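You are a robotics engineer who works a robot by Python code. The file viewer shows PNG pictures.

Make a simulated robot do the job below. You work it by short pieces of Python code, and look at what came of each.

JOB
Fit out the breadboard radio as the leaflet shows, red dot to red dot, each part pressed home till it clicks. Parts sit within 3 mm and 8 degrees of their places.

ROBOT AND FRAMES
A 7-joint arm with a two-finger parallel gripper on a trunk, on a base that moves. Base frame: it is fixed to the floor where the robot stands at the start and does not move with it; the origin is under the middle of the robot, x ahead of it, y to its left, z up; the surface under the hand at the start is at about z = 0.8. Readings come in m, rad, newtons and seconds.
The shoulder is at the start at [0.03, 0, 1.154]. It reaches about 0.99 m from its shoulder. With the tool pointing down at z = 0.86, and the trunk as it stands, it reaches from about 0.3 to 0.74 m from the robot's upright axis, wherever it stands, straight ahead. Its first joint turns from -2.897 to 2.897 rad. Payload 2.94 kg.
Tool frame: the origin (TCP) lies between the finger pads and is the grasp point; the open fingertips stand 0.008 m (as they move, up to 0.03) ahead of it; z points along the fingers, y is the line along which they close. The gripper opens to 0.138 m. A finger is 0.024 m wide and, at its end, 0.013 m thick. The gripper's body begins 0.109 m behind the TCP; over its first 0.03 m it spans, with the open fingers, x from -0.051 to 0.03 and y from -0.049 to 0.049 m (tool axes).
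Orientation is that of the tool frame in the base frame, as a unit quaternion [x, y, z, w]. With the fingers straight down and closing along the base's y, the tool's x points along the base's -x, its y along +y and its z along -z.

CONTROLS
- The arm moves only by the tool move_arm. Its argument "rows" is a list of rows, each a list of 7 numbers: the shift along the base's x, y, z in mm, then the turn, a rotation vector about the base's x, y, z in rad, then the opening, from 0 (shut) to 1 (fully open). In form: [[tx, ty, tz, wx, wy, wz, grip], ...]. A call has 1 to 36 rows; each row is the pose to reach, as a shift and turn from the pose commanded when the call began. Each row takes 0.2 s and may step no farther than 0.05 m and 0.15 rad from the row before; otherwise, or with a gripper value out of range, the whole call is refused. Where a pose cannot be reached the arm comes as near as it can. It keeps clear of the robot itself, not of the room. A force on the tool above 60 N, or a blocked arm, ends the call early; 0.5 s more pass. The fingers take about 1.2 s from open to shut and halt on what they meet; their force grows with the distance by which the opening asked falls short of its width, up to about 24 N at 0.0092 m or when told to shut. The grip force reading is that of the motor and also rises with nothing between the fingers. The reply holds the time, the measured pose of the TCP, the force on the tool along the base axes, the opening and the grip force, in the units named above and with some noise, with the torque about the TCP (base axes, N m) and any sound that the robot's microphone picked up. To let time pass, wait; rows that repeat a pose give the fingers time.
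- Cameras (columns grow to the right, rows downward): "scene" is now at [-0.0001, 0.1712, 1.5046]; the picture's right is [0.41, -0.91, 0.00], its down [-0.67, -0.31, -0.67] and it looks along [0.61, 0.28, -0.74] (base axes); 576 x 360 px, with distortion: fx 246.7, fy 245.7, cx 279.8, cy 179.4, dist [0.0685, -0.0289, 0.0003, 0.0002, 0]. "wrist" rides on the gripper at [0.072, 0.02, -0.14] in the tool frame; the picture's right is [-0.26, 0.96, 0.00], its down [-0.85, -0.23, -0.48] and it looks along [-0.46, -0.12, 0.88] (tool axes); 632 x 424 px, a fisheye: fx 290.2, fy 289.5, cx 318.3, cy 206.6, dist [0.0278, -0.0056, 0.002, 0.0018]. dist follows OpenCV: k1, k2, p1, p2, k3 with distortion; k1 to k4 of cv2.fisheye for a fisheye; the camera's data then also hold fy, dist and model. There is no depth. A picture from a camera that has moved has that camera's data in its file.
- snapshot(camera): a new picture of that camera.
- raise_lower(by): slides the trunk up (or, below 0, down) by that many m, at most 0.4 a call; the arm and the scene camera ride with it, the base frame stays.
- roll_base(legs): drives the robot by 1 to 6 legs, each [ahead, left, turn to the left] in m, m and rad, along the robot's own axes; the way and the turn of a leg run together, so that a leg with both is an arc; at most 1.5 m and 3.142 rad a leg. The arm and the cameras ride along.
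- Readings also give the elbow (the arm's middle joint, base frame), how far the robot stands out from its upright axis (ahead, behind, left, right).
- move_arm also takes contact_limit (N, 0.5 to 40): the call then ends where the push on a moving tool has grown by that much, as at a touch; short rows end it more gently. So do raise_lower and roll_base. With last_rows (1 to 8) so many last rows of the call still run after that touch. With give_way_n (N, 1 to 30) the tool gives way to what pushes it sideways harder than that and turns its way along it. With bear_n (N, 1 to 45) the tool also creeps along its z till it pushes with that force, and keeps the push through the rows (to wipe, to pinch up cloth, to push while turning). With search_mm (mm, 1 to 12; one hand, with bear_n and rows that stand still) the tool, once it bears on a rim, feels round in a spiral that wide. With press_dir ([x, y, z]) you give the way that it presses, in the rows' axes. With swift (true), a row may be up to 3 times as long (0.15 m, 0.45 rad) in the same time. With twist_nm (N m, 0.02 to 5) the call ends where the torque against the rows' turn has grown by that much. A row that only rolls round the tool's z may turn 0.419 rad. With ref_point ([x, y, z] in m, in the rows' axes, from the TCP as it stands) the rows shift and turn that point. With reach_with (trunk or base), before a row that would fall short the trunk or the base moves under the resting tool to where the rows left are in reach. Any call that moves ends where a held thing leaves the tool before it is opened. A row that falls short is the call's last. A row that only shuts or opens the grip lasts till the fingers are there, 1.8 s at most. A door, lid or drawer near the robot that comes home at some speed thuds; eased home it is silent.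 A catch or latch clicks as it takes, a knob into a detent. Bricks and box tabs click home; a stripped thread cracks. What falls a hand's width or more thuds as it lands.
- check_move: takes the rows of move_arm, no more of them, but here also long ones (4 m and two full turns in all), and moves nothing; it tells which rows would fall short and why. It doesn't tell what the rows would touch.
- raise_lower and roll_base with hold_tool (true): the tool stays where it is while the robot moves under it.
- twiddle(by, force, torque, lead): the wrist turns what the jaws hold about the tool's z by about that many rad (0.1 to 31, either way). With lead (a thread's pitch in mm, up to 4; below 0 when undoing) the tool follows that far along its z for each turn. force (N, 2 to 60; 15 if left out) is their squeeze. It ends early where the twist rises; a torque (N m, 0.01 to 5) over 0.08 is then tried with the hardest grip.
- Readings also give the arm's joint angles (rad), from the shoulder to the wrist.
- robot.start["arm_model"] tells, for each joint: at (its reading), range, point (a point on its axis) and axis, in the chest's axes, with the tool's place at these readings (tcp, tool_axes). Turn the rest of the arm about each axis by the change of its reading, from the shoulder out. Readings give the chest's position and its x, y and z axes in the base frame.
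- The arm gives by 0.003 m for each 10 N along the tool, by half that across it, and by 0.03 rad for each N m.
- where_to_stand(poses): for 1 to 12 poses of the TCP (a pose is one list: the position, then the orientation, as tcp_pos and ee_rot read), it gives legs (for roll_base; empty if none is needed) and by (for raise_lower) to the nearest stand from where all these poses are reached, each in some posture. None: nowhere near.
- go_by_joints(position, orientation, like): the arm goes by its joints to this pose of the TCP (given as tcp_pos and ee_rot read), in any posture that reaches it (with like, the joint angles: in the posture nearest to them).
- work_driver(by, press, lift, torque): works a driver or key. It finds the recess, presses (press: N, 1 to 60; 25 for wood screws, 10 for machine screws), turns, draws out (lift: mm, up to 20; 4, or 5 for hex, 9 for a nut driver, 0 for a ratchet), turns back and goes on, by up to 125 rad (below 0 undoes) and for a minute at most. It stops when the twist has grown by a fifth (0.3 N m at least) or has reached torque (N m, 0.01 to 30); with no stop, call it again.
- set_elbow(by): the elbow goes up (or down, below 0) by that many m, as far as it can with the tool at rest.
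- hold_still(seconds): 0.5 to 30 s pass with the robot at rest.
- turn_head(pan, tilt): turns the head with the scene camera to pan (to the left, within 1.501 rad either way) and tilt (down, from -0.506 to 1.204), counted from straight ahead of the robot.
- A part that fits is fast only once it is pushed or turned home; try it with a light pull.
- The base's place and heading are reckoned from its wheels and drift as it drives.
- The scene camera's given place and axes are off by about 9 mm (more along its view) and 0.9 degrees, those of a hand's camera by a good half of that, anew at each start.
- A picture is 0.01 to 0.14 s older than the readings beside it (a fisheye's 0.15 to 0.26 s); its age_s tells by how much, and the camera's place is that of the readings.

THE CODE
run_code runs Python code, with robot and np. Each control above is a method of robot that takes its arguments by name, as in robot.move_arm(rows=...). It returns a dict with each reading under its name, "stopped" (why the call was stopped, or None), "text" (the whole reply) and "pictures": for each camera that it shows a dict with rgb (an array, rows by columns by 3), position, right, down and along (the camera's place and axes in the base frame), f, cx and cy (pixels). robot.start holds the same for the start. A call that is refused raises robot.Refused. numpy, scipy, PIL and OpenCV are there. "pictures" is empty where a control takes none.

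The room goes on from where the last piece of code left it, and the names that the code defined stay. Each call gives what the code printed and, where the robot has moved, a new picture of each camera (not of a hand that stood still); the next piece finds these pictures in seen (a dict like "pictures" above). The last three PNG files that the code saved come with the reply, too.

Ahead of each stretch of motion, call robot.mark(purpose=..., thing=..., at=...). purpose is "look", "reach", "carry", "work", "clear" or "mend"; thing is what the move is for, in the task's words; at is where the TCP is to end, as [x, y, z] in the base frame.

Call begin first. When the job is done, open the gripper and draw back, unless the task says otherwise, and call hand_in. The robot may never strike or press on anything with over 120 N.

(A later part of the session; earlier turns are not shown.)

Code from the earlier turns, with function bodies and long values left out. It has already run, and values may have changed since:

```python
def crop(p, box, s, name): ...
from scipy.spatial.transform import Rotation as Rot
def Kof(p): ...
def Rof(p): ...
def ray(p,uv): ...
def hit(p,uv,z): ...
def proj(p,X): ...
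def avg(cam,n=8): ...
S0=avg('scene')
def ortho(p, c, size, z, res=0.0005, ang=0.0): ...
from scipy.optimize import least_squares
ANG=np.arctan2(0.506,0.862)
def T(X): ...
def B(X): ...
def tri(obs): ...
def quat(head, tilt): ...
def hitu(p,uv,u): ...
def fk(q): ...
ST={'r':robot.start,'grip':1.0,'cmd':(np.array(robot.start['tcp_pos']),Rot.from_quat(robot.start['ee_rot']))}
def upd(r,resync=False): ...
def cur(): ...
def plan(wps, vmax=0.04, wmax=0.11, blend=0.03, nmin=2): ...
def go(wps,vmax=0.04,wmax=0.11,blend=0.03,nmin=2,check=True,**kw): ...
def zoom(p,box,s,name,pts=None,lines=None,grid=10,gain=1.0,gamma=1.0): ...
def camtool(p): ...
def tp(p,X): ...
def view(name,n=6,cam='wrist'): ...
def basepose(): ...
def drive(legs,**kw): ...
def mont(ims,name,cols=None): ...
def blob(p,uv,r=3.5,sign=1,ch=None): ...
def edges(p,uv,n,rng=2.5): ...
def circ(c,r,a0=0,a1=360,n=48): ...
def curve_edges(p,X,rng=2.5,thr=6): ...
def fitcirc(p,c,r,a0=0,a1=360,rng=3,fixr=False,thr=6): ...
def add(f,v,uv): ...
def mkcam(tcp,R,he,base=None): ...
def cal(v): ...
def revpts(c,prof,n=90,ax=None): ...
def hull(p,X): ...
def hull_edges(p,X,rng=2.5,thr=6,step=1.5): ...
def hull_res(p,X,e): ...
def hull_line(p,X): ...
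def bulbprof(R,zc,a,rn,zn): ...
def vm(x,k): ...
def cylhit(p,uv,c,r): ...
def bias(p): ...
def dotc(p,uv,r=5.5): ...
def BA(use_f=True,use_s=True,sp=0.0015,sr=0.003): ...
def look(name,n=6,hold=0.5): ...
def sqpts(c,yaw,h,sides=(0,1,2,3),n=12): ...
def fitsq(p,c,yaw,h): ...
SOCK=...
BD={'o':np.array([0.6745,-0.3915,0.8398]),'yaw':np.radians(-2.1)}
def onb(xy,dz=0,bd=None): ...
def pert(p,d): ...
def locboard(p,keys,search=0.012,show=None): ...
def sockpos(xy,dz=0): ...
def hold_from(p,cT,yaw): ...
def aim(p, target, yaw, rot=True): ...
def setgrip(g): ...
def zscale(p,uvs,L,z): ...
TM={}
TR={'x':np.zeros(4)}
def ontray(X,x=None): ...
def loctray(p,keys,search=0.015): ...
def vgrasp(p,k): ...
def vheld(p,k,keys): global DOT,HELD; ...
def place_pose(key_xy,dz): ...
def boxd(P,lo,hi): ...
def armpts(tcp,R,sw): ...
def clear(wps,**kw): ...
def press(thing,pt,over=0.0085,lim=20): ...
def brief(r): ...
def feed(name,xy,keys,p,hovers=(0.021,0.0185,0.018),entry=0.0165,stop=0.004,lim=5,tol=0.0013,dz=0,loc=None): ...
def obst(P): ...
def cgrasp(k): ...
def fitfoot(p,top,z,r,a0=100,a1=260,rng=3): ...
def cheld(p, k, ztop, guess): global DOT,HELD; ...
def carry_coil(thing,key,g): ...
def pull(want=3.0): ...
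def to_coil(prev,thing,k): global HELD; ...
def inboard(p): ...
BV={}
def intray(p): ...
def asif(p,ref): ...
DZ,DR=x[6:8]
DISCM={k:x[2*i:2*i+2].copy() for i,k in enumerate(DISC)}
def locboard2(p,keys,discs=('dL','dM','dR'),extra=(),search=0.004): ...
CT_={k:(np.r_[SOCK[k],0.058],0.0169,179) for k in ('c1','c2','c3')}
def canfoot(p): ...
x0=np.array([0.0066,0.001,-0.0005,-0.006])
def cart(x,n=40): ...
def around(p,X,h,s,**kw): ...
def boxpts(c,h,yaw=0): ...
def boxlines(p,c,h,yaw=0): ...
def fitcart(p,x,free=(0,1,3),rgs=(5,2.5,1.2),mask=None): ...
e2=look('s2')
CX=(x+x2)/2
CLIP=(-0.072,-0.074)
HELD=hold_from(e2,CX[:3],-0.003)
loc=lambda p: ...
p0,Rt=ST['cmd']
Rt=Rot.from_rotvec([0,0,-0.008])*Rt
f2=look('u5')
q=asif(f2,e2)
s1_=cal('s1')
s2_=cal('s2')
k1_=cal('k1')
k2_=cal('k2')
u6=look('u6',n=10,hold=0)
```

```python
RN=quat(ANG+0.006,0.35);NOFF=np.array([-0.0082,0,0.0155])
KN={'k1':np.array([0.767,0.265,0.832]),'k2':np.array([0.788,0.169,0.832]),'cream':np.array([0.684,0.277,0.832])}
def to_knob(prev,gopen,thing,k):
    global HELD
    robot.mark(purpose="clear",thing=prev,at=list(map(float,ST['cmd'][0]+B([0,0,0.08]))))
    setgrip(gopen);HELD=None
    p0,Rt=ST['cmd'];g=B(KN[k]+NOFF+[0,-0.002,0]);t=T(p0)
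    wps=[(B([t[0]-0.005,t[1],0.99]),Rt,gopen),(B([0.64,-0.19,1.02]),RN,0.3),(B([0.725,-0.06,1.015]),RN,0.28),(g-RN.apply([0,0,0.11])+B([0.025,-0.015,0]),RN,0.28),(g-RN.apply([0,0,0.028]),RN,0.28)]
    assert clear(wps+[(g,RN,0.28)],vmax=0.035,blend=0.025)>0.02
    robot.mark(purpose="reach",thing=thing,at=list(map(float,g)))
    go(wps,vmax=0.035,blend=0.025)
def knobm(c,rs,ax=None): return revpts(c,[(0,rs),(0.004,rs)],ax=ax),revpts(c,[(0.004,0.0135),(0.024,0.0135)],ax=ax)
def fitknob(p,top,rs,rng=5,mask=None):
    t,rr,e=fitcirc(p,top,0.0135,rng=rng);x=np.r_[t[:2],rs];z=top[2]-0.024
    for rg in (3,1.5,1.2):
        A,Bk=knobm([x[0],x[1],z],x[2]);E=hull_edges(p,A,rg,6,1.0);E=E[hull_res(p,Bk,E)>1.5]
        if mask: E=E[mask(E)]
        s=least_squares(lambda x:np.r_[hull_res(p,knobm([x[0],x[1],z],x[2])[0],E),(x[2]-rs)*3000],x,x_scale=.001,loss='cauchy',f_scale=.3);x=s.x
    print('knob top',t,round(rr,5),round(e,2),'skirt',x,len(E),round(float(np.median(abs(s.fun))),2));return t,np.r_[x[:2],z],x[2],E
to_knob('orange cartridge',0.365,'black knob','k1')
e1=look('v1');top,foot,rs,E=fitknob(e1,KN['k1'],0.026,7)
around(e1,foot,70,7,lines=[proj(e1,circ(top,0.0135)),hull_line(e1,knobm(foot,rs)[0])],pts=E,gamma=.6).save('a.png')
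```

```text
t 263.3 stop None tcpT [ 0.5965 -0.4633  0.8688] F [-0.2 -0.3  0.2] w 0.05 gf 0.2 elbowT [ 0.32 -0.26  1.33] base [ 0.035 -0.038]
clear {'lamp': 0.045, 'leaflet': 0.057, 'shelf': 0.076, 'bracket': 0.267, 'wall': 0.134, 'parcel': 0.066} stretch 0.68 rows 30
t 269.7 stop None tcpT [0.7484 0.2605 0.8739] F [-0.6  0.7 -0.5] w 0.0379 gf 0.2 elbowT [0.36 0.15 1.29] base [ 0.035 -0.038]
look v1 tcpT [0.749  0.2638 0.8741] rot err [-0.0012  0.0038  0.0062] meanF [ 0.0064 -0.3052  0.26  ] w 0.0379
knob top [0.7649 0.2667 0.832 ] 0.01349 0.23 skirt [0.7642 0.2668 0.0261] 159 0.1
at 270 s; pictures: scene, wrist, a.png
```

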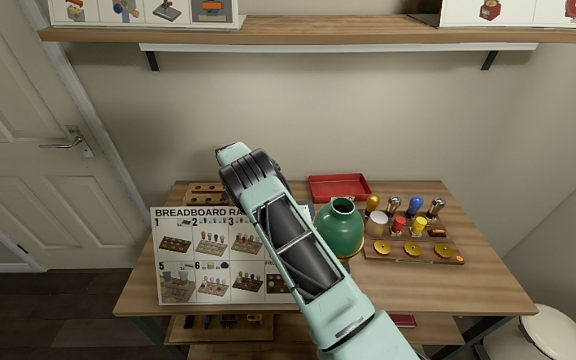

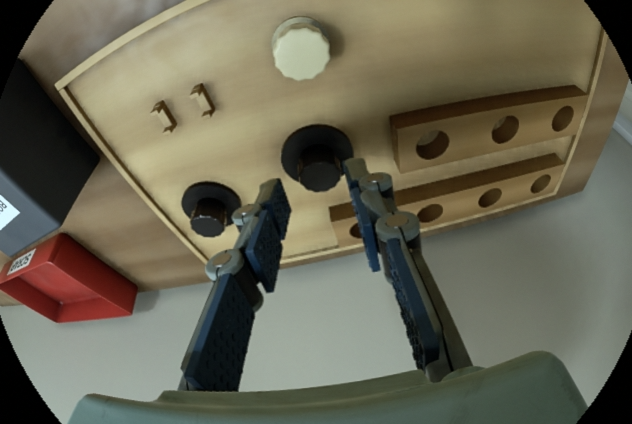

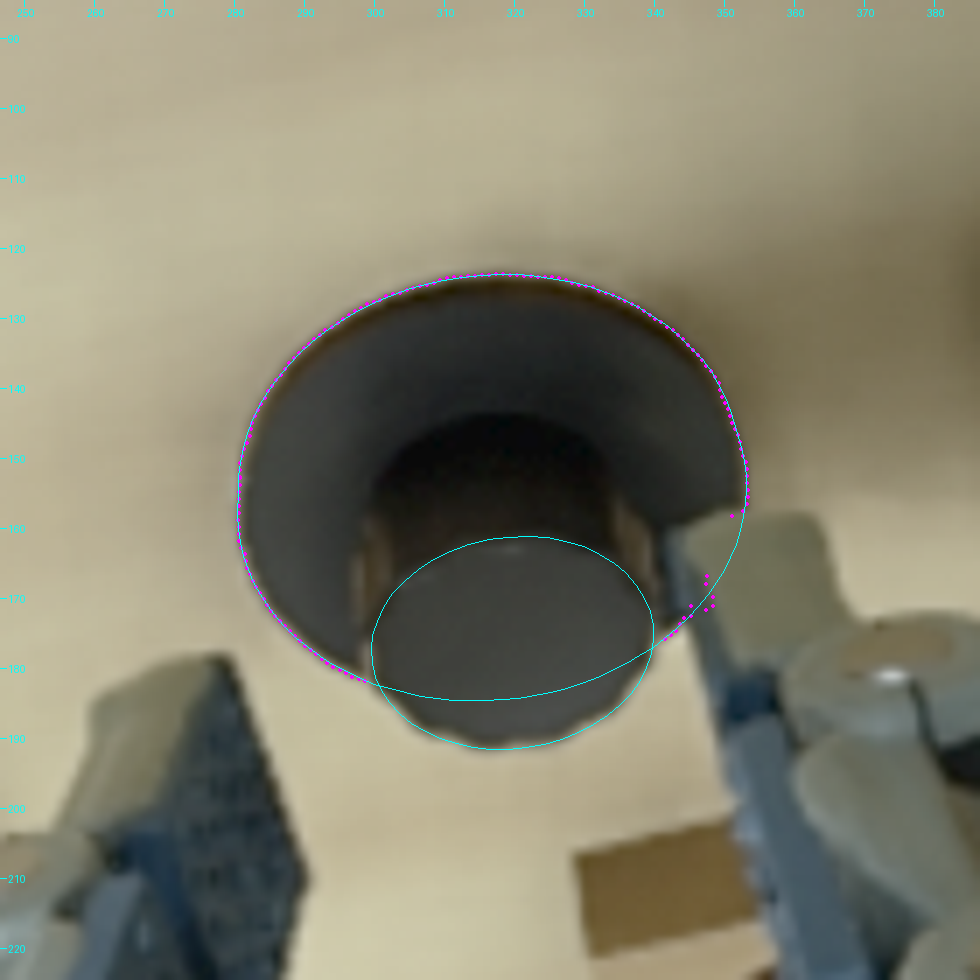

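```python
def grip_knob(e1,foot,rs,name,mask=None):
    global HELD
    g=B(foot+[0,0,0.024]+NOFF)+bias(e1)
    r=go([(g,RN,0.28)],vmax=0.008,contact_limit=4)
    assert not r['stopped']
    setgrip(0.10)
    e2=look(name);top,ft,r_,E=fitknob(e2,foot+[0,0,0.024],rs,5,mask)
    assert 0.024<ST['r']['gripper_width']<0.030
    c=T(e2['position']);ft=c+(ft-c)*(1+0.6*(rs/r_-1));print('foot',ft,e2['R'].inv().apply(B(ft)-e2['tcp']))
    HELD=hold_from(e2,ft,0.006);return e2,ft
def carry_knob(thing,key):
    pa,Ra=place_pose(DISCM[key],DZ+0.05)
    robot.mark(purpose="carry",thing=thing,at=list(map(float,pa-[0,0,0.05])))
    p0=ST['cmd'][0];t=T(pa);g=0.10
    wps=[(p0+B([0,0,0.07]),RN,g),(B([max(T(p0)[0]-0.01,0.70),T(p0)[1]-0.04,0.975]),RN,g),(B([0.72,-0.07,1.015]),Ra,g),(B([0.635,-0.20,1.02]),Ra,g),(B([t[0]+0.005,t[1]-0.003,1.0]),Ra,g),(pa,Ra,g)]
    assert clear(wps+[(pa-[0,0,0.06],Ra,g)],vmax=0.035,blend=0.025)>0.025
    go(wps,vmax=0.035,blend=0.025)
mk=lambda E:~((E[:,0]>330)&(E[:,1]>155))&~((E[:,0]<295)&(E[:,1]>172))
e2,ft=grip_knob(e1,foot,0.026,'v2',mk)
carry_knob('black knob','dL')
f0=look('w0');locboard2(f0,[],discs=('dM','dR'),extra=[CT_['c3']],search=0.008)
q=asif(f0,e2);fitknob(q,ft+[0,0,0.024],0.026,2,mk)
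aim(f0,sockpos(DISCM['dL'],DZ),BD['yaw'],False)
def overlay(p,name,box=(40,20,600,340),s=2.7):
    zoom(p,box,s,name,grid=20,gamma=.8,lines=[proj(p,circ(sockpos(DISCM[k],DZ),DR)) for k in DISCM]+[proj(p,circ(sockpos(DISCM[k],0.010),0.003)) for k in DISCM]+[proj(p,circ(sockpos(SOCK[k],0.058),0.017)) for k in ('c2','c3')])
overlay(f0,'a.png')
```

```text
t 271.9 stop None tcpT [0.7554 0.2652 0.8473] F [ 0.4 -0.3 -0.2] w 0.0379 gf 0.1 elbowT [0.37 0.15 1.26] base [ 0.035 -0.038]
t 272.7 stop None tcpT [0.7551 0.2655 0.8466] F [-0.1  0.2 -0.1] w 0.0274 gf 23.8 elbowT [0.37 0.15 1.26] base [ 0.035 -0.038]
look v2 tcpT [0.7548 0.2675 0.8459] rot err [-0.0021  0.005   0.006 ] meanF [-0.3748  0.0924 -0.04  ] w 0.0274
knob top [0.7652 0.2678 0.832 ] 0.01278 0.25 skirt [0.763  0.268  0.0257] 96 0.12
foot [0.7639 0.2678 0.807 ] [0.0047 0.0003 0.0397]
clear {'lamp': 0.046, 'leaflet': 0.065, 'shelf': 0.077, 'bracket': 0.262, 'wall': 0.13, 'parcel': 0.061} stretch 0.678 rows 27
t 278.9 stop None tcpT [ 0.525  -0.249   0.9229] F [-0.   0.4 -0.3] w 0.0274 gf 24.3 elbowT [ 0.26 -0.18  1.48] base [ 0.035 -0.038]
look w0 tcpT [ 0.5256 -0.2475  0.9251] rot err [0.0024 0.0022 0.0081] meanF [ 0.0701 -0.1571 -0.57  ] w 0.0274
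board [ 0.6764 -0.3899  0.8397] yaw -1.98 tilt [-0.0002  0.0053] holes 0 edges [48, 48, 48] med 0.64
knob top [0.7657 0.2674 0.831 ] 0.01328 0.21 skirt [0.7636 0.2678 0.0257] 95 0.12
  foot now [ 0.5345 -0.2474  0.8862] target [ 0.5353 -0.247   0.8372] turn [-0.0024 -0.0022 -0.0068]
at 279 s; pictures: scene, wrist, a.png
```

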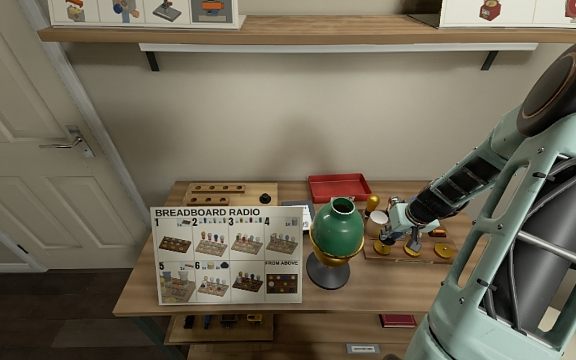

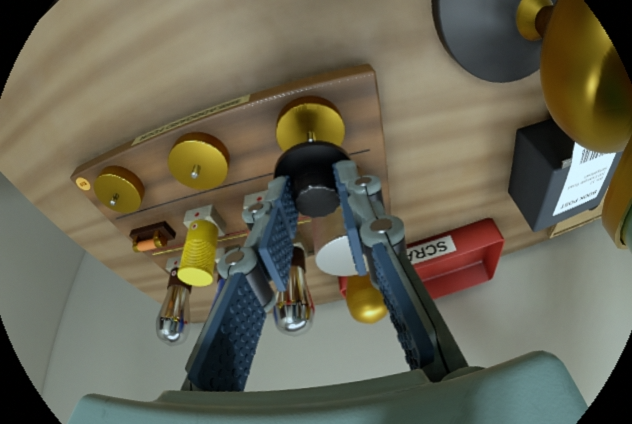

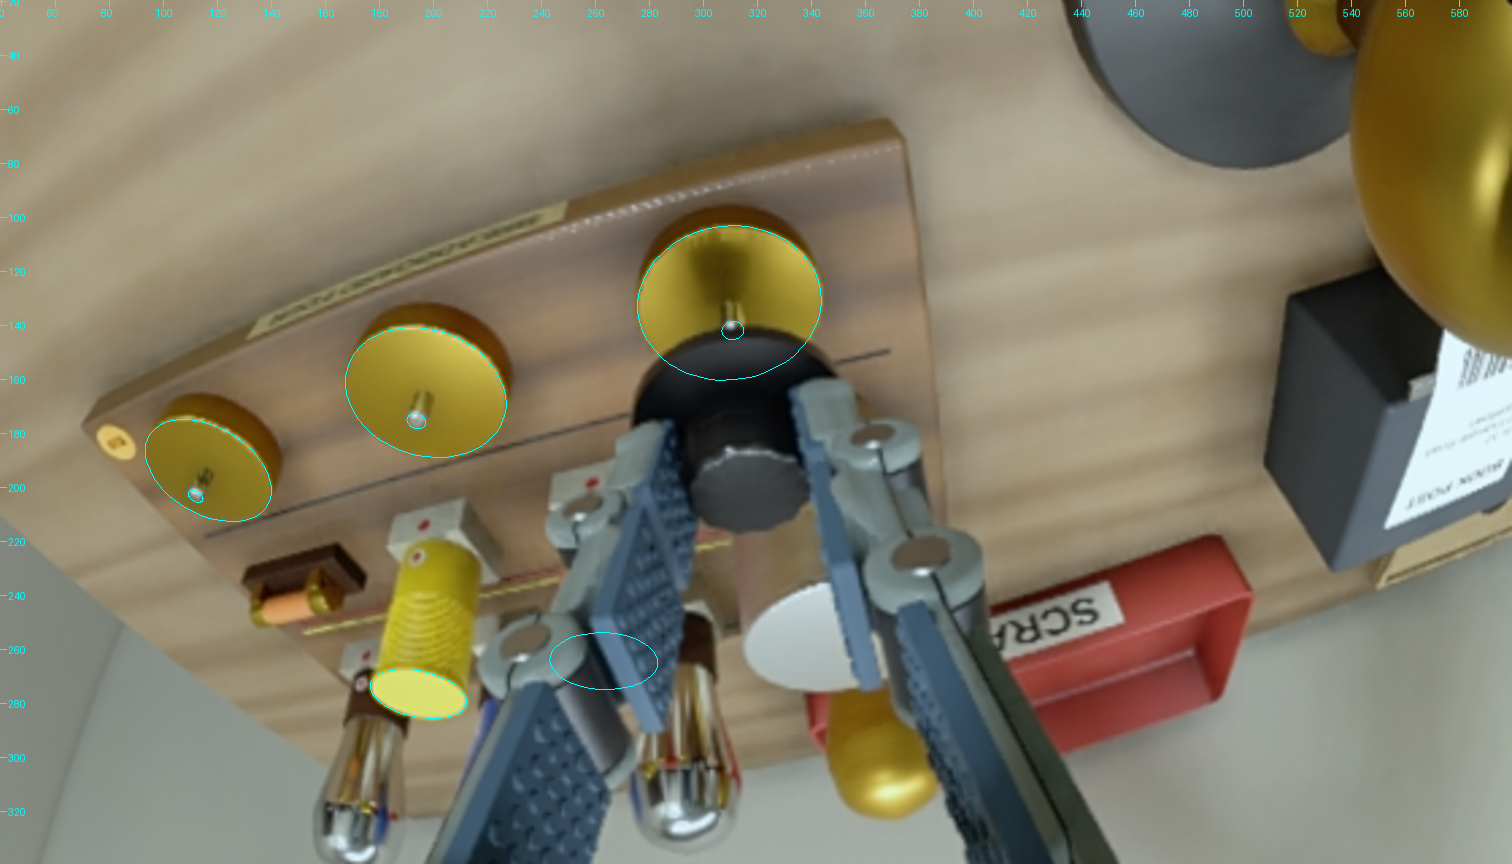

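```python
def rimfix(p,key,half=75):
    c=sockpos(DISCM[key],DZ);d=c-T(p['position']);a=np.degrees(np.arctan2(d[1],d[0]))+180
    cc,rr,e=fitcirc(p,c,DR,a-half,a+half,rng=2,fixr=True);cb,rb,eb=fitcirc(p,sockpos(DISCM[key],-0.0165),DR,a-half,a+half,rng=2,fixr=True)
    print('  rim',key,((cc-c)*1000)[:2].round(2),round(e,2),'foot rim',((cb-c)*1000)[:2].round(2),round(eb,2));return cc-c
for k in DISCM: rimfix(f0,k)
def locK(p,key,discs,extra):
    locboard2(p,[],discs=discs,extra=extra);d=rimfix(p,key,65)
    if np.linalg.norm(d)<0.002: BD['o']=BD['o']+0.7*d
def seat_knob(thing,name,key,loc,f0):
    pt=feed(name,DISCM[key],None,f0,hovers=(0.018,0.0155,0.015),entry=0.013,stop=0.007,dz=DZ,loc=loc,tol=0.0012,lim=6)
    if pt is not None:
        r=press(thing,pt,0.008)
        if r.get('heard'): pull(4.0)
    return pt
loc=lambda p:locK(p,'dL',('dM','dR'),[CT_['c3']])
pt=seat_knob('black knob','w1','dL',loc,f0)
```

```text
rim dL [-0.15  0.15] 0.15 foot rim [0.43 0.07] 0.08
  rim dM [-0.61  0.48] 0.09 foot rim [ 0.25 -0.32] 0.13
  rim dR [-1.04  1.11] 0.12 foot rim [ 0.06 -0.7 ] 0.11
  foot now [ 0.5345 -0.2474  0.8862] target [ 0.5353 -0.247   0.8372] turn [-0.0024 -0.0022 -0.0068]
t 281.0 stop None tcpT [ 0.5265 -0.2505  0.893 ] F [ 1.  -0.  -0.1] w 0.0274 gf 24.1 elbowT [ 0.27 -0.2   1.46] base [ 0.035 -0.038]
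look w1_0 tcpT [ 0.5266 -0.2477  0.8936] rot err [0.0026 0.0038 0.007 ] meanF [0.0298 0.1101 0.04  ] w 0.0274
board [ 0.6762 -0.3899  0.839 ] yaw -2.2 tilt [-0.0013  0.0003] holes 0 edges [48, 48, 48] med 0.63
  rim dL [-0.65 -0.21] 0.2 foot rim [ 0.16 -0.16] 0.08
  foot now [ 0.5354 -0.2476  0.8547] target [ 0.5351 -0.2466  0.8374] turn [-0.0026 -0.0038 -0.0096]
err [-0.0003  0.001  -0.0173]
t 283.3 stop None tcpT [ 0.528  -0.2499  0.8847] F [-0.3 -0.3 -0.3] w 0.0274 gf 23.6 elbowT [ 0.28 -0.21  1.45] base [ 0.035 -0.038]
t 285.5 stop None tcpT [ 0.527  -0.2484  0.8749] F [ 0.5 -0.2 12.9] w 0.0274 gf 23.8 elbowT [ 0.28 -0.21  1.45] base [ 0.035 -0.038]
   !! ['heard: snap']
t 287.4 stop None tcpT [ 0.5283 -0.2487  0.8794] F [-0.2 -1.   0.2] w 0.0274 gf 23.9 elbowT [ 0.28 -0.2   1.45] base [ 0.035 -0.038]
   !! ['heard: pop']
rose 0.0045
at 287 s; pictures: scene, wrist
```

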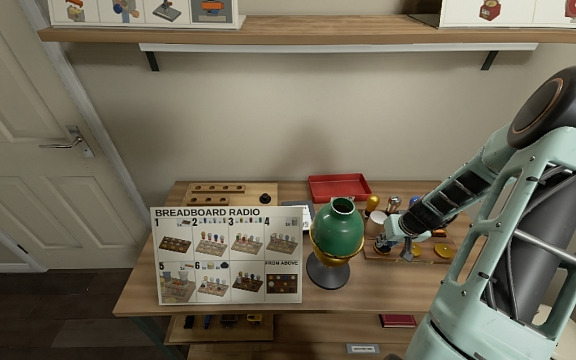

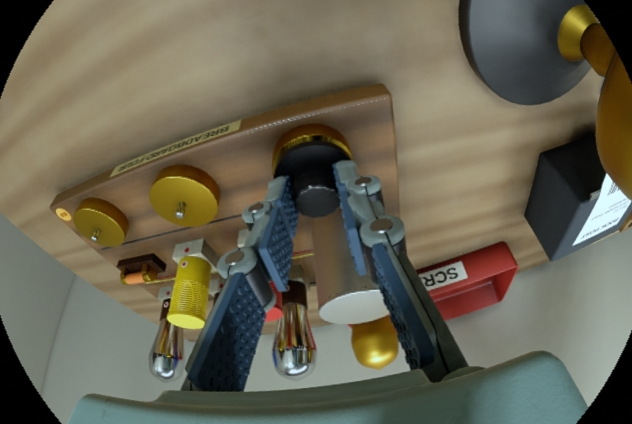

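```python
robot.mark(purpose="mend",thing="black knob",at=list(map(float,pt)))
go([(pt+[0,0,0.018],ST['cmd'][1],0.10)],vmax=0.005)
f1=look('w2');loc(f1);q=asif(f1,e2);fitknob(q,ft+[0,0,0.024],0.026,2,mk)
def pull(want=3.0,k=2100):
    z=cur()[0][2];up=(ST['r'].get('mean force',ST['r']['contact_force'])[2]+want)/k;pt=ST['cmd'][0]+[0,0,up]
    rows=plan([(pt,ST['cmd'][1],ST['grip'])],vmax=0.003);rows+=[rows[-1]]*2
    r=robot.move_arm(rows=rows);ST['cmd']=(pt,ST['cmd'][1]);upd(r);brief(r);print('rose',round(cur()[0][2]-z,4));return r
pt,Rt=aim(f1,sockpos(DISCM['dL'],DZ),BD['yaw'],False);err=T(pt-ST['cmd'][0]);print(err)
assert np.linalg.norm(err[:2])<0.002
r=go([(pt+[0,0,0.013],Rt,0.1),(pt+[0,0,0.007],Rt,0.1)],vmax=0.0025,blend=0.001,contact_limit=6)
assert not r['stopped']
r=go([(pt+[0,0,-0.010],Rt,0.1)],vmax=0.002,contact_limit=24)
if r.get('heard'):
    f2=look('w3');loc(f2);aim(f2,sockpos(DISCM['dL'],DZ),BD['yaw'],False)
    pull(3.0)
```

```text
t 289.2 stop None tcpT [ 0.5268 -0.2483  0.8956] F [0.1 0.3 0.1] w 0.0274 gf 23.7 elbowT [ 0.27 -0.2   1.46] base [ 0.035 -0.038]
look w2 tcpT [ 0.5271 -0.2466  0.8948] rot err [-0.0001  0.0031  0.0096] meanF [-0.3497 -0.2006 -0.11  ] w 0.0274
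board [ 0.6767 -0.3904  0.8393] yaw -1.89 tilt [0.0002 0.0007] holes 0 edges [48, 48, 48] med 0.46
  rim dL [-0.42 -0.1 ] 0.07 foot rim [ 0.43 -0.2 ] 0.1
knob top [0.7657 0.2673 0.831 ] 0.01332 0.25 skirt [0.773  0.2665 0.0317] 86 0.27
  foot now [ 0.536  -0.2465  0.8558] target [ 0.5351 -0.2478  0.8374] turn [ 0.0001 -0.0031 -0.0068]
[-0.0009 -0.0012 -0.0184]
t 291.6 stop stopped in row 7: the force on the tool changed by as much as was asked; the commanded pose now lies on the row's line, as far along as the tool got tcpT [ 0.5263 -0.2501  0.8877] F [-0.6  0.9  0. ] w 0.0274 gf 24.3 elbowT [ 0.28 -0.2   1.45] base [ 0.035 -0.038]
   !! ["stopped in row 7: the force on the tool changed by as much as was asked; the commanded pose now lies on the row's line, as far along as the tool got"]
Traceback (most recent call last):
  File "code74", line 12, in <module>
    assert not r['stopped']
           ^^^^^^^^^^^^^^^^
AssertionError
at 292 s; pictures: scene, wrist
```

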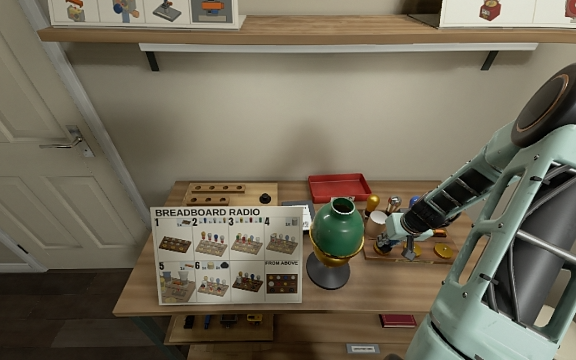

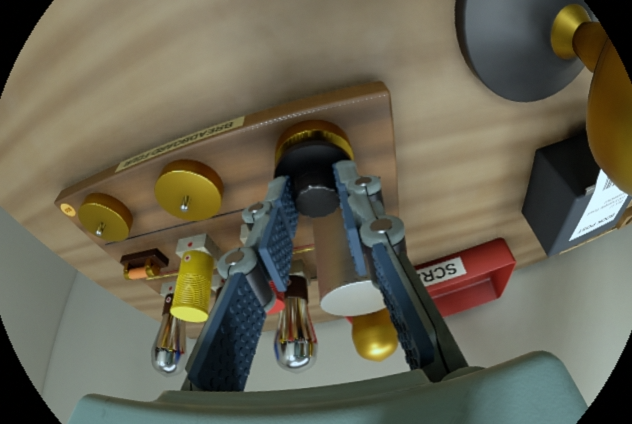

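```python
f1=look('w4');loc(f1)
pt,Rt=aim(f1,sockpos(DISCM['dL'],DZ),BD['yaw'],False);err=T(pt-ST['cmd'][0]);print(err)
mont([zoom(p,(265,110,365,225),6,None,gamma=.6) for p in (cal('w0'),f1)],'a.png')
assert np.linalg.norm(err[:2])<0.003
r=go([(pt+[0,0,-err[2]+0.0003],Rt,0.1),(pt+[0,0,0.007],Rt,0.1)],vmax=0.0015,blend=0.0005,contact_limit=6)
if not r['stopped']:
    r=go([(pt+[0,0,-0.010],Rt,0.1)],vmax=0.002,contact_limit=24)
    if r.get('heard'):
        f2=look('w5');loc(f2);aim(f2,sockpos(DISCM['dL'],DZ),BD['yaw'],False)
        pull(3.0)
```

```text
look w4 tcpT [ 0.5265 -0.2481  0.8884] rot err [ 0.0002  0.0018 -0.0018] meanF [0.4421 0.042  0.76  ] w 0.0274
board [ 0.677  -0.3904  0.8408] yaw -2.05 tilt [0.0001 0.0046] holes 0 edges [48, 48, 48] med 0.5
  rim dL [0.34 0.55] 0.17 foot rim [0.37 0.  ] 0.12
  foot now [ 0.5355 -0.248   0.8495] target [ 0.5363 -0.2469  0.8383] turn [-0.0015 -0.002  -0.0082]
[ 0.0008  0.0011 -0.0112]
t 293.6 stop None tcpT [ 0.5281 -0.25    0.8829] F [-0.1 -1.8  1.3] w 0.0274 gf 23.8 elbowT [ 0.28 -0.2   1.45] base [ 0.035 -0.038]
t 295.9 stop None tcpT [ 0.5273 -0.2488  0.8748] F [ 0.1 -1.4 19.4] w 0.0274 gf 23.7 elbowT [ 0.28 -0.21  1.44] base [ 0.035 -0.038]
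   !! ['heard: snap']
look w5 tcpT [ 0.5285 -0.247   0.8741] rot err [-0.0068 -0.0099  0.0005] meanF [-0.756  -1.1101 18.85  ] w 0.0274
board [ 0.6779 -0.3902  0.8392] yaw -1.97 tilt [0.0008 0.0032] holes 0 edges [48, 47, 48] med 0.49
  rim dL [ 1.05 -0.24] 0.12 foot rim [0.33 0.07] 0.11
  foot now [ 0.5379 -0.2472  0.8353] target [ 0.5375 -0.2475  0.8368] turn [ 0.0055  0.0097 -0.009 ]
t 298.1 stop None tcpT [ 0.5276 -0.2488  0.8748] F [ 2.5 -3.3 -2.6] w 0.0274 gf 23.8 elbowT [ 0.28 -0.21  1.45] base [ 0.035 -0.038]
rose 0.0
at 298 s; pictures: scene, wrist, a.png
```

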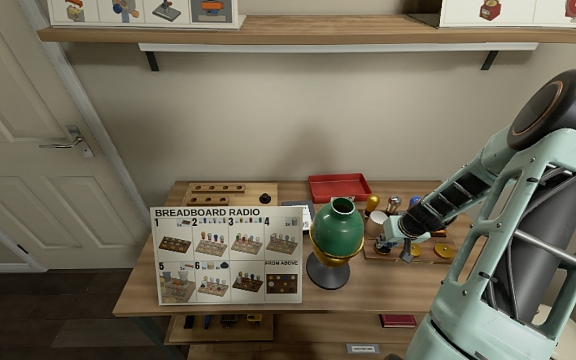

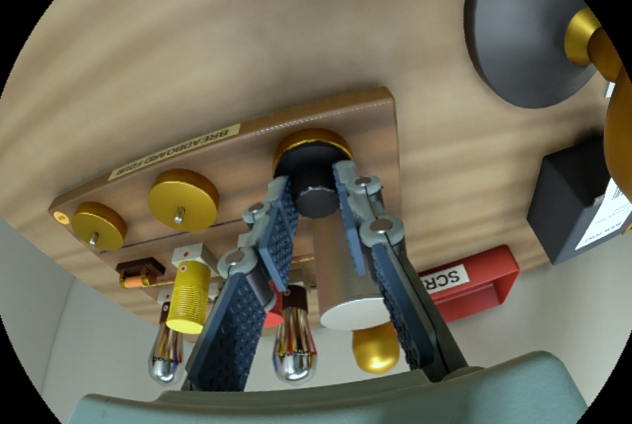

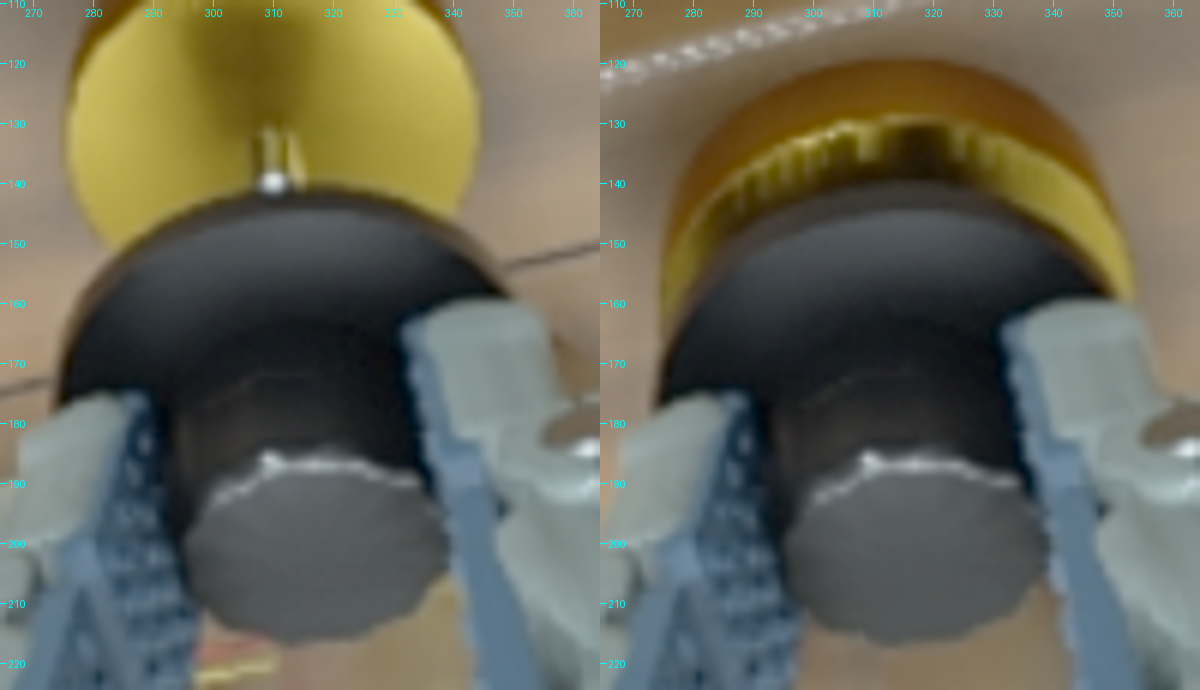

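```python
KN['k2']+=[-0.002,0.001,0]
to_knob('black knob',0.27,'black knob','k2')
e1=look('x1');top,foot,rs,E=fitknob(e1,KN['k2'],0.026,7)
around(e1,foot,70,7,lines=[proj(e1,circ(top,0.0135)),hull_line(e1,knobm(foot,rs)[0])],pts=E,gamma=.6).save('b.png')
assert abs(rs-0.026)<0.0006 and np.linalg.norm(top[:2]-foot[:2])<0.002
e2,ft=grip_knob(e1,foot,0.026,'x2',mk)
carry_knob('black knob','dR')
f0=look('y0');locboard2(f0,[],discs=('dM',),extra=[CT_['c2']],search=0.006)
q=asif(f0,e2);fitknob(q,ft+[0,0,0.024],0.026,2,mk)
for k in ('dM','dR'): rimfix(f0,k)
aim(f0,sockpos(DISCM['dR'],DZ),BD['yaw'],False)
overlay(f0,'a.png',(160,40,632,340),3.2)
```

```text
t 300.2 stop None tcpT [ 0.528  -0.2488  0.8764] F [ 0.1 -0.2  0.1] w 0.0371 gf 0.0 elbowT [ 0.28 -0.21  1.44] base [ 0.035 -0.038]
clear {'lamp': 0.045, 'leaflet': 0.073, 'shelf': 0.077, 'bracket': 0.334, 'wall': 0.115, 'parcel': 0.022} stretch 0.662 rows 24
t 305.3 stop None tcpT [0.7684 0.1682 0.8757] F [-0.8 -0.1 -0.3] w 0.0407 gf 0.1 elbowT [0.38 0.1  1.31] base [ 0.035 -0.038]
look x1 tcpT [0.7692 0.1706 0.8736] rot err [-0.0029  0.0017 -0.0026] meanF [ 0.1858 -0.2366 -0.32  ] w 0.0407
knob top [0.7858 0.1696 0.832 ] 0.0135 0.22 skirt [0.7853 0.1697 0.0259] 164 0.11
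t 307.5 stop None tcpT [0.7763 0.1676 0.8472] F [-0.3 -0.9  0.9] w 0.0407 gf 0.1 elbowT [0.39 0.1  1.29] base [ 0.035 -0.038]
t 308.3 stop None tcpT [0.7762 0.1674 0.8473] F [ 0.2  0.2 -0.2] w 0.0281 gf 23.8 elbowT [0.39 0.1  1.29] base [ 0.035 -0.038]
look x2 tcpT [0.7776 0.17   0.8473] rot err [-0.0021  0.0021 -0.0024] meanF [ 0.2302 -0.5758  0.27  ] w 0.0281
knob top [0.7864 0.1697 0.832 ] 0.0139 0.25 skirt [0.7856 0.1703 0.0258] 99 0.1
foot [0.7862 0.1702 0.8073] [0.0056 0.0002 0.0405]
clear {'lamp': 0.044, 'leaflet': 0.082, 'shelf': 0.077, 'bracket': 0.333, 'wall': 0.11, 'parcel': 0.027} stretch 0.658 rows 29
t 314.6 stop None tcpT [ 0.5221 -0.4481  0.9267] F [ 0.3 -0.6 -0.1] w 0.0281 gf 23.7 elbowT [ 0.24 -0.27  1.42] base [ 0.035 -0.038]
look y0 tcpT [ 0.5234 -0.4463  0.9271] rot err [-0.0012  0.0026 -0.0041] meanF [ 0.2486 -0.1691 -0.12  ] w 0.0281
board [ 0.6787 -0.3905  0.84  ] yaw -2.23 tilt [-0.0009  0.0131] holes 0 edges [48, 48] med 0.45
knob top [0.7874 0.1696 0.8313] 0.01362 0.28 skirt [0.786  0.1702 0.0258] 99 0.11
  rim dM [-0.73 -0.53] 0.08 foot rim [-0.16 -0.12] 0.14
  rim dR [-0.66 -0.57] 0.13 foot rim [ 0.08 -0.55] 0.08
  foot now [ 0.5319 -0.4465  0.8871] target [ 0.5308 -0.4465  0.8362] turn [ 0.0012 -0.0026 -0.0006]
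at 315 s; pictures: scene, wrist, b.png, a.png
```

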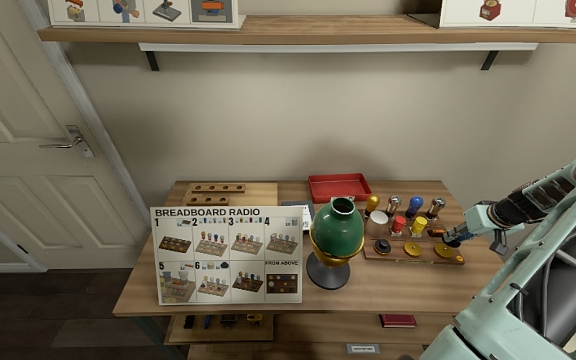

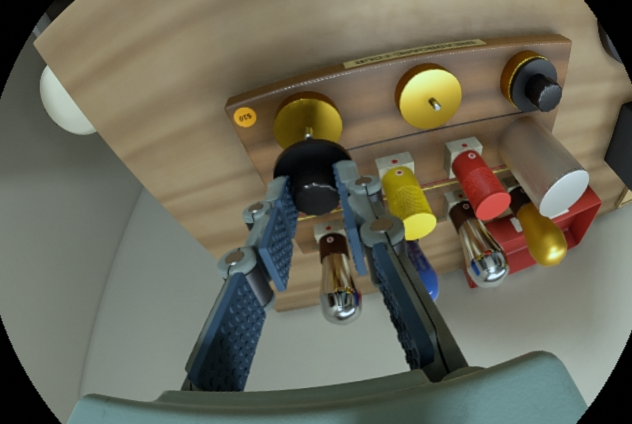

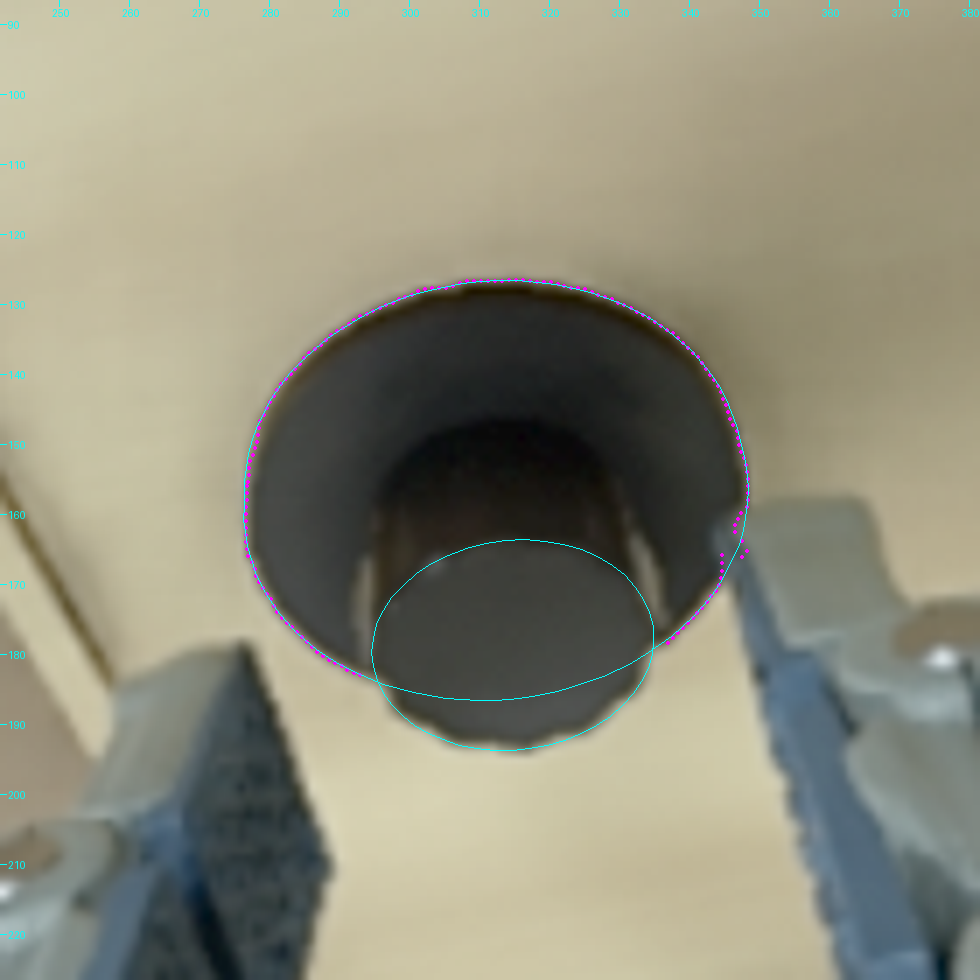

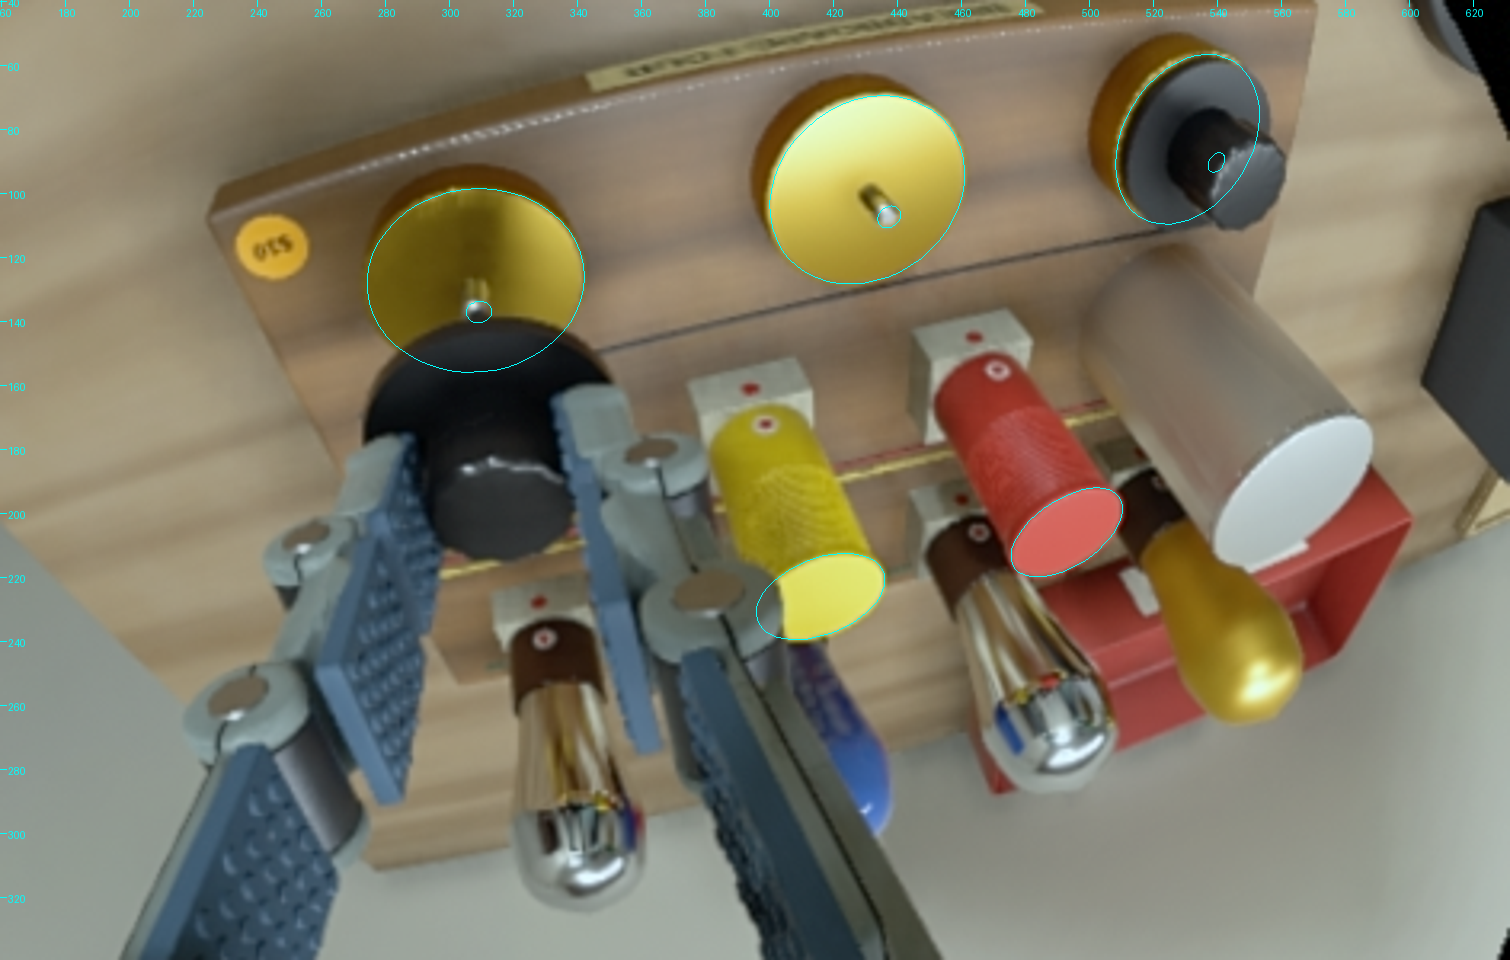

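```python
def locD(p,arcs,search=False):
    x=np.r_[BD['o'][:2],0.8393,np.radians(-2.1)]
    for rg in (3,1.5,1.2):
        E=[]
        for k,z,off,h in arcs:
            c=onb(DISCM[k],z,{'o':x[:3],'yaw':x[3]})[0];d=c-T(p['position']);a=np.degrees(np.arctan2(d[1],d[0]))+off
            E.append(curve_edges(p,circ(c,DR,a-h,a+h),rg,6))
        def f(x):
            r=np.concatenate([(np.linalg.norm(T(hit(p,e,x[2]+z))[:,:2]-onb(DISCM[k],z,{'o':x[:3],'yaw':x[3]})[0,:2],axis=1)-DR)/0.0003 for (k,z,o,h),e in zip(arcs,E) if len(e)>4]);f.m=np.median(abs(r))*0.3
            return np.r_[0.4*np.sign(r)*np.sqrt(np.log1p(r*r)),(x[2]-0.8393)/0.001,(x[3]-np.radians(-2.1))/0.003]
        x=least_squares(f,x,x_scale=.001).x
    BD['o']=x[:3].copy();BD['yaw']=x[3];BD['tilt']=Rot.identity();print('board',x[:3],round(np.degrees(x[3]),2),'med mm',round(float(f.m),2))
FZ=-0.0161
loc=lambda p:locD(p,[('dM',DZ,0,80),('dM',FZ,180,70),('dL',FZ,180,60),('dR',FZ,180,65),('dR',DZ-0.0004,180,60)])
loc(f0);rimfix(f0,'dR')
def seat_knob(thing,name,key,loc,f0):
    pt=feed(name,DISCM[key],None,f0,hovers=(0.017,0.015,0.0145),entry=0.013,stop=0.007,dz=DZ,loc=loc,tol=0.0012,lim=6)
    if pt is not None:
        r=press(thing,pt,0.009,24)
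        if r.get('heard'): pull(3.0,1900)
    return pt
pt=seat_knob('black knob','y1','dR',loc,f0)
```

```text
board [ 0.6779 -0.3908  0.8394] -2.17 med mm 0.13
  rim dR [-0.46  0.03] 0.12 foot rim [0.3  0.02] 0.09
  foot now [ 0.5319 -0.4465  0.8871] target [ 0.53   -0.447   0.8375] turn [ 0.0012 -0.0026  0.0006]
t 316.9 stop None tcpT [ 0.5212 -0.4501  0.8936] F [ 0.   0.4 -1.1] w 0.0281 gf 23.8 elbowT [ 0.25 -0.28  1.4 ] base [ 0.035 -0.038]
look y1_0 tcpT [ 0.5198 -0.4488  0.8943] rot err [-0.0005  0.0037 -0.0057] meanF [-0.0186 -0.2094 -0.04  ] w 0.0281
board [ 0.6764 -0.3917  0.8401] -2.23 med mm 0.15
  foot now [ 0.5282 -0.449   0.8542] target [ 0.5284 -0.4477  0.8382] turn [ 0.0005 -0.0037  0.0012]
err [ 0.0002  0.0012 -0.016 ]
t 318.1 stop None tcpT [ 0.5198 -0.4479  0.8937] F [ 0.8  0.1 -0.1] w 0.0281 gf 24.0 elbowT [ 0.25 -0.28  1.4 ] base [ 0.035 -0.038]
look y1_1 tcpT [ 0.5201 -0.4475  0.8933] rot err [ 0.0002  0.0032 -0.0038] meanF [ 0.2538 -0.3577 -0.16  ] w 0.0281
board [ 0.6763 -0.3914  0.8394] -2.18 med mm 0.16
  foot now [ 0.5285 -0.4476  0.8533] target [ 0.5284 -0.4476  0.8376] turn [-0.0002 -0.0032  0.0001]
err [-0.0002  0.0001 -0.0156]
t 320.4 stop stopped in row 6: the force on the tool changed by as much as was asked; the commanded pose now lies on the row's line, as far along as the tool got tcpT [ 0.5195 -0.4488  0.8889] F [ 0.1  0.5 -0.4] w 0.0281 gf 24.7 elbowT [ 0.25 -0.29  1.4 ] base [ 0.035 -0.038]
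   !! ["stopped in row 6: the force on the tool changed by as much as was asked; the commanded pose now lies on the row's line, as far along as the tool got"]
at 320 s; pictures: scene, wrist
```

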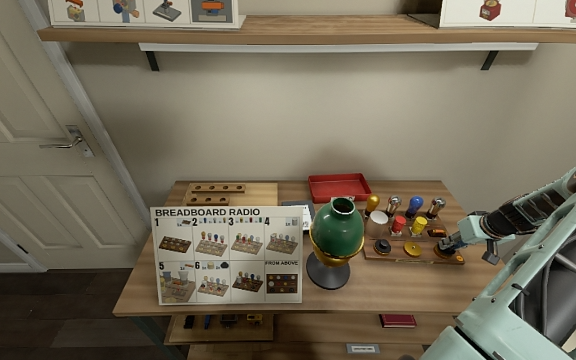

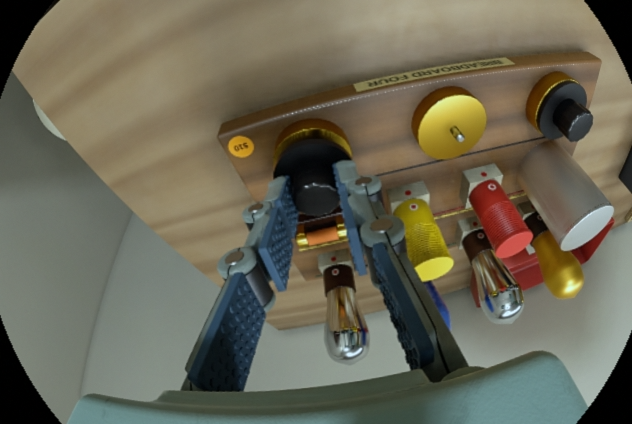

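```python
HELD=hold_from(e2,ft+[-0.0011,0,0.0012],0.006)
f1=look('y2');loc(f1)
pt,Rt=aim(f1,sockpos(DISCM['dR'],DZ),BD['yaw'],False);err=T(pt-ST['cmd'][0]);print(err)
assert np.linalg.norm(err[:2])<0.003
r=go([(pt+[0,0,-err[2]+0.0003],Rt,0.1),(pt+[0,0,0.007],Rt,0.1)],vmax=0.0015,blend=0.0005,contact_limit=7)
if not r['stopped']:
    r=press('black knob',pt,0.009,24)
    if r.get('heard'):
        pull(3.0,1900)
        f2=look('y3',hold=0);loc(f2);aim(f2,sockpos(DISCM['dR'],DZ),BD['yaw'],False)
```

```text
look y2 tcpT [ 0.5213 -0.4469  0.8879] rot err [ 0.0003  0.002  -0.0008] meanF [0.1489 0.2141 0.03  ] w 0.0281
board [ 0.6778 -0.3909  0.8389] -2.22 med mm 0.14
  foot now [ 0.5286 -0.4471  0.8491] target [ 0.5298 -0.447   0.8371] turn [ 0.0009 -0.0048  0.0011]
[ 0.0011  0.     -0.012 ]
t 322.4 stop None tcpT [ 0.5214 -0.4489  0.8826] F [-0.7 -0.5 -0.5] w 0.0281 gf 23.5 elbowT [ 0.25 -0.29  1.4 ] base [ 0.035 -0.038]
t 324.8 stop None tcpT [ 0.5216 -0.4489  0.8771] F [-3.   0.7 17.1] w 0.0281 gf 23.8 elbowT [ 0.25 -0.29  1.39] base [ 0.035 -0.038]
   !! ['heard: snap']
t 326.5 stop None tcpT [ 0.5218 -0.4489  0.8772] F [-0.2 -0.9 -2.4] w 0.0281 gf 24.0 elbowT [ 0.25 -0.29  1.39] base [ 0.035 -0.038]
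rose 0.0001
look y3 tcpT [ 0.5216 -0.4467  0.8766] rot err [-0.0037  0.0005 -0.0007] meanF [0.1489 0.2141 0.03  ] w 0.0281
board [ 0.6768 -0.3905  0.84  ] -2.11 med mm 0.21
  foot now [ 0.5289 -0.4471  0.8378] target [ 0.5289 -0.4469  0.8382] turn [ 0.0048 -0.0034  0.0028]
at 327 s; pictures: scene, wrist
```

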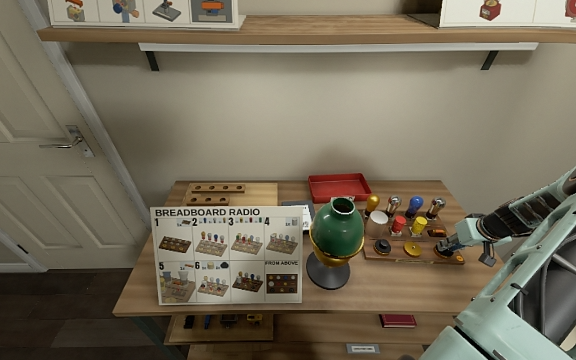

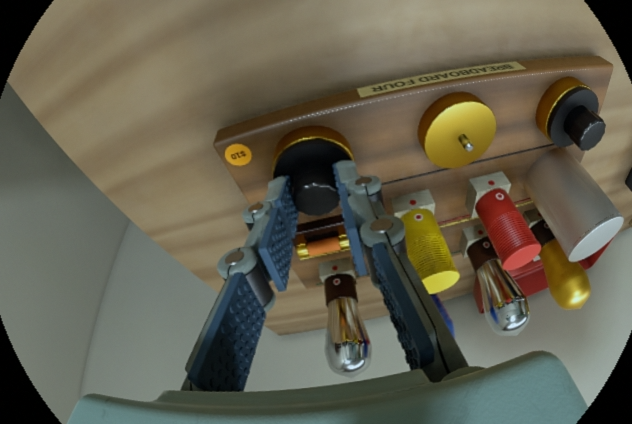

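```python
RN=quat(ANG+0.006,0.15);NOFF=np.array([-0.0036,0,0.015]);KN['cream']+=[-0.002,0.001,0]
robot.mark(purpose="clear",thing="black knob",at=list(map(float,ST['cmd'][0]+B([0,0,0.08]))))
p0,Rt=ST['cmd'];g=B(KN['cream']+NOFF+[0,-0.002,0]);t=T(p0);HELD=None
wps=[(B([t[0]-0.005,t[1],0.985]),Rt,0.28),(B([0.63,-0.20,1.015]),RN,0.28),(B([0.70,-0.06,1.01]),RN,0.28),(g+B([0.005,-0.02,0.115]),RN,0.28),(g-RN.apply([0,0,0.028]),RN,0.28)]
assert clear(wps+[(g,RN,0.28)],vmax=0.035,blend=0.025)>0.025
setgrip(0.28)
robot.mark(purpose="reach",thing="cream knob",at=list(map(float,g)))
go(wps,vmax=0.035,blend=0.025)
e1=look('z1');top,foot,rs,E=fitknob(e1,KN['cream'],0.016,7)
around(e1,foot,60,8,lines=[proj(e1,circ(top,0.0135)),hull_line(e1,knobm(foot,rs)[0])],pts=E,gamma=.8).save('a.png')
```

```text
clear {'lamp': 0.06, 'leaflet': 0.047, 'shelf': 0.057, 'bracket': 0.269, 'wall': 0.179, 'parcel': 0.071} stretch 0.66 rows 30
t 327.1 stop None tcpT [ 0.5214 -0.448   0.8785] F [-0.3 -0.5 -1. ] w 0.0388 gf 0.0 elbowT [ 0.25 -0.29  1.39] base [ 0.035 -0.038]
t 333.5 stop None tcpT [0.6761 0.2773 0.8715] F [ 0.  -0.4  0.5] w 0.0388 gf 0.1 elbowT [0.36 0.14 1.32] base [ 0.035 -0.038]
look z1 tcpT [0.6751 0.2797 0.8725] rot err [ 0.0008 -0.0023 -0.003 ] meanF [-0.3521  0.7633  0.16  ] w 0.0388
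knob top [0.6828 0.277  0.832 ] 0.01394 0.33 skirt [0.6825 0.2767 0.0161] 83 0.15
at 334 s; pictures: scene, wrist, a.png
```

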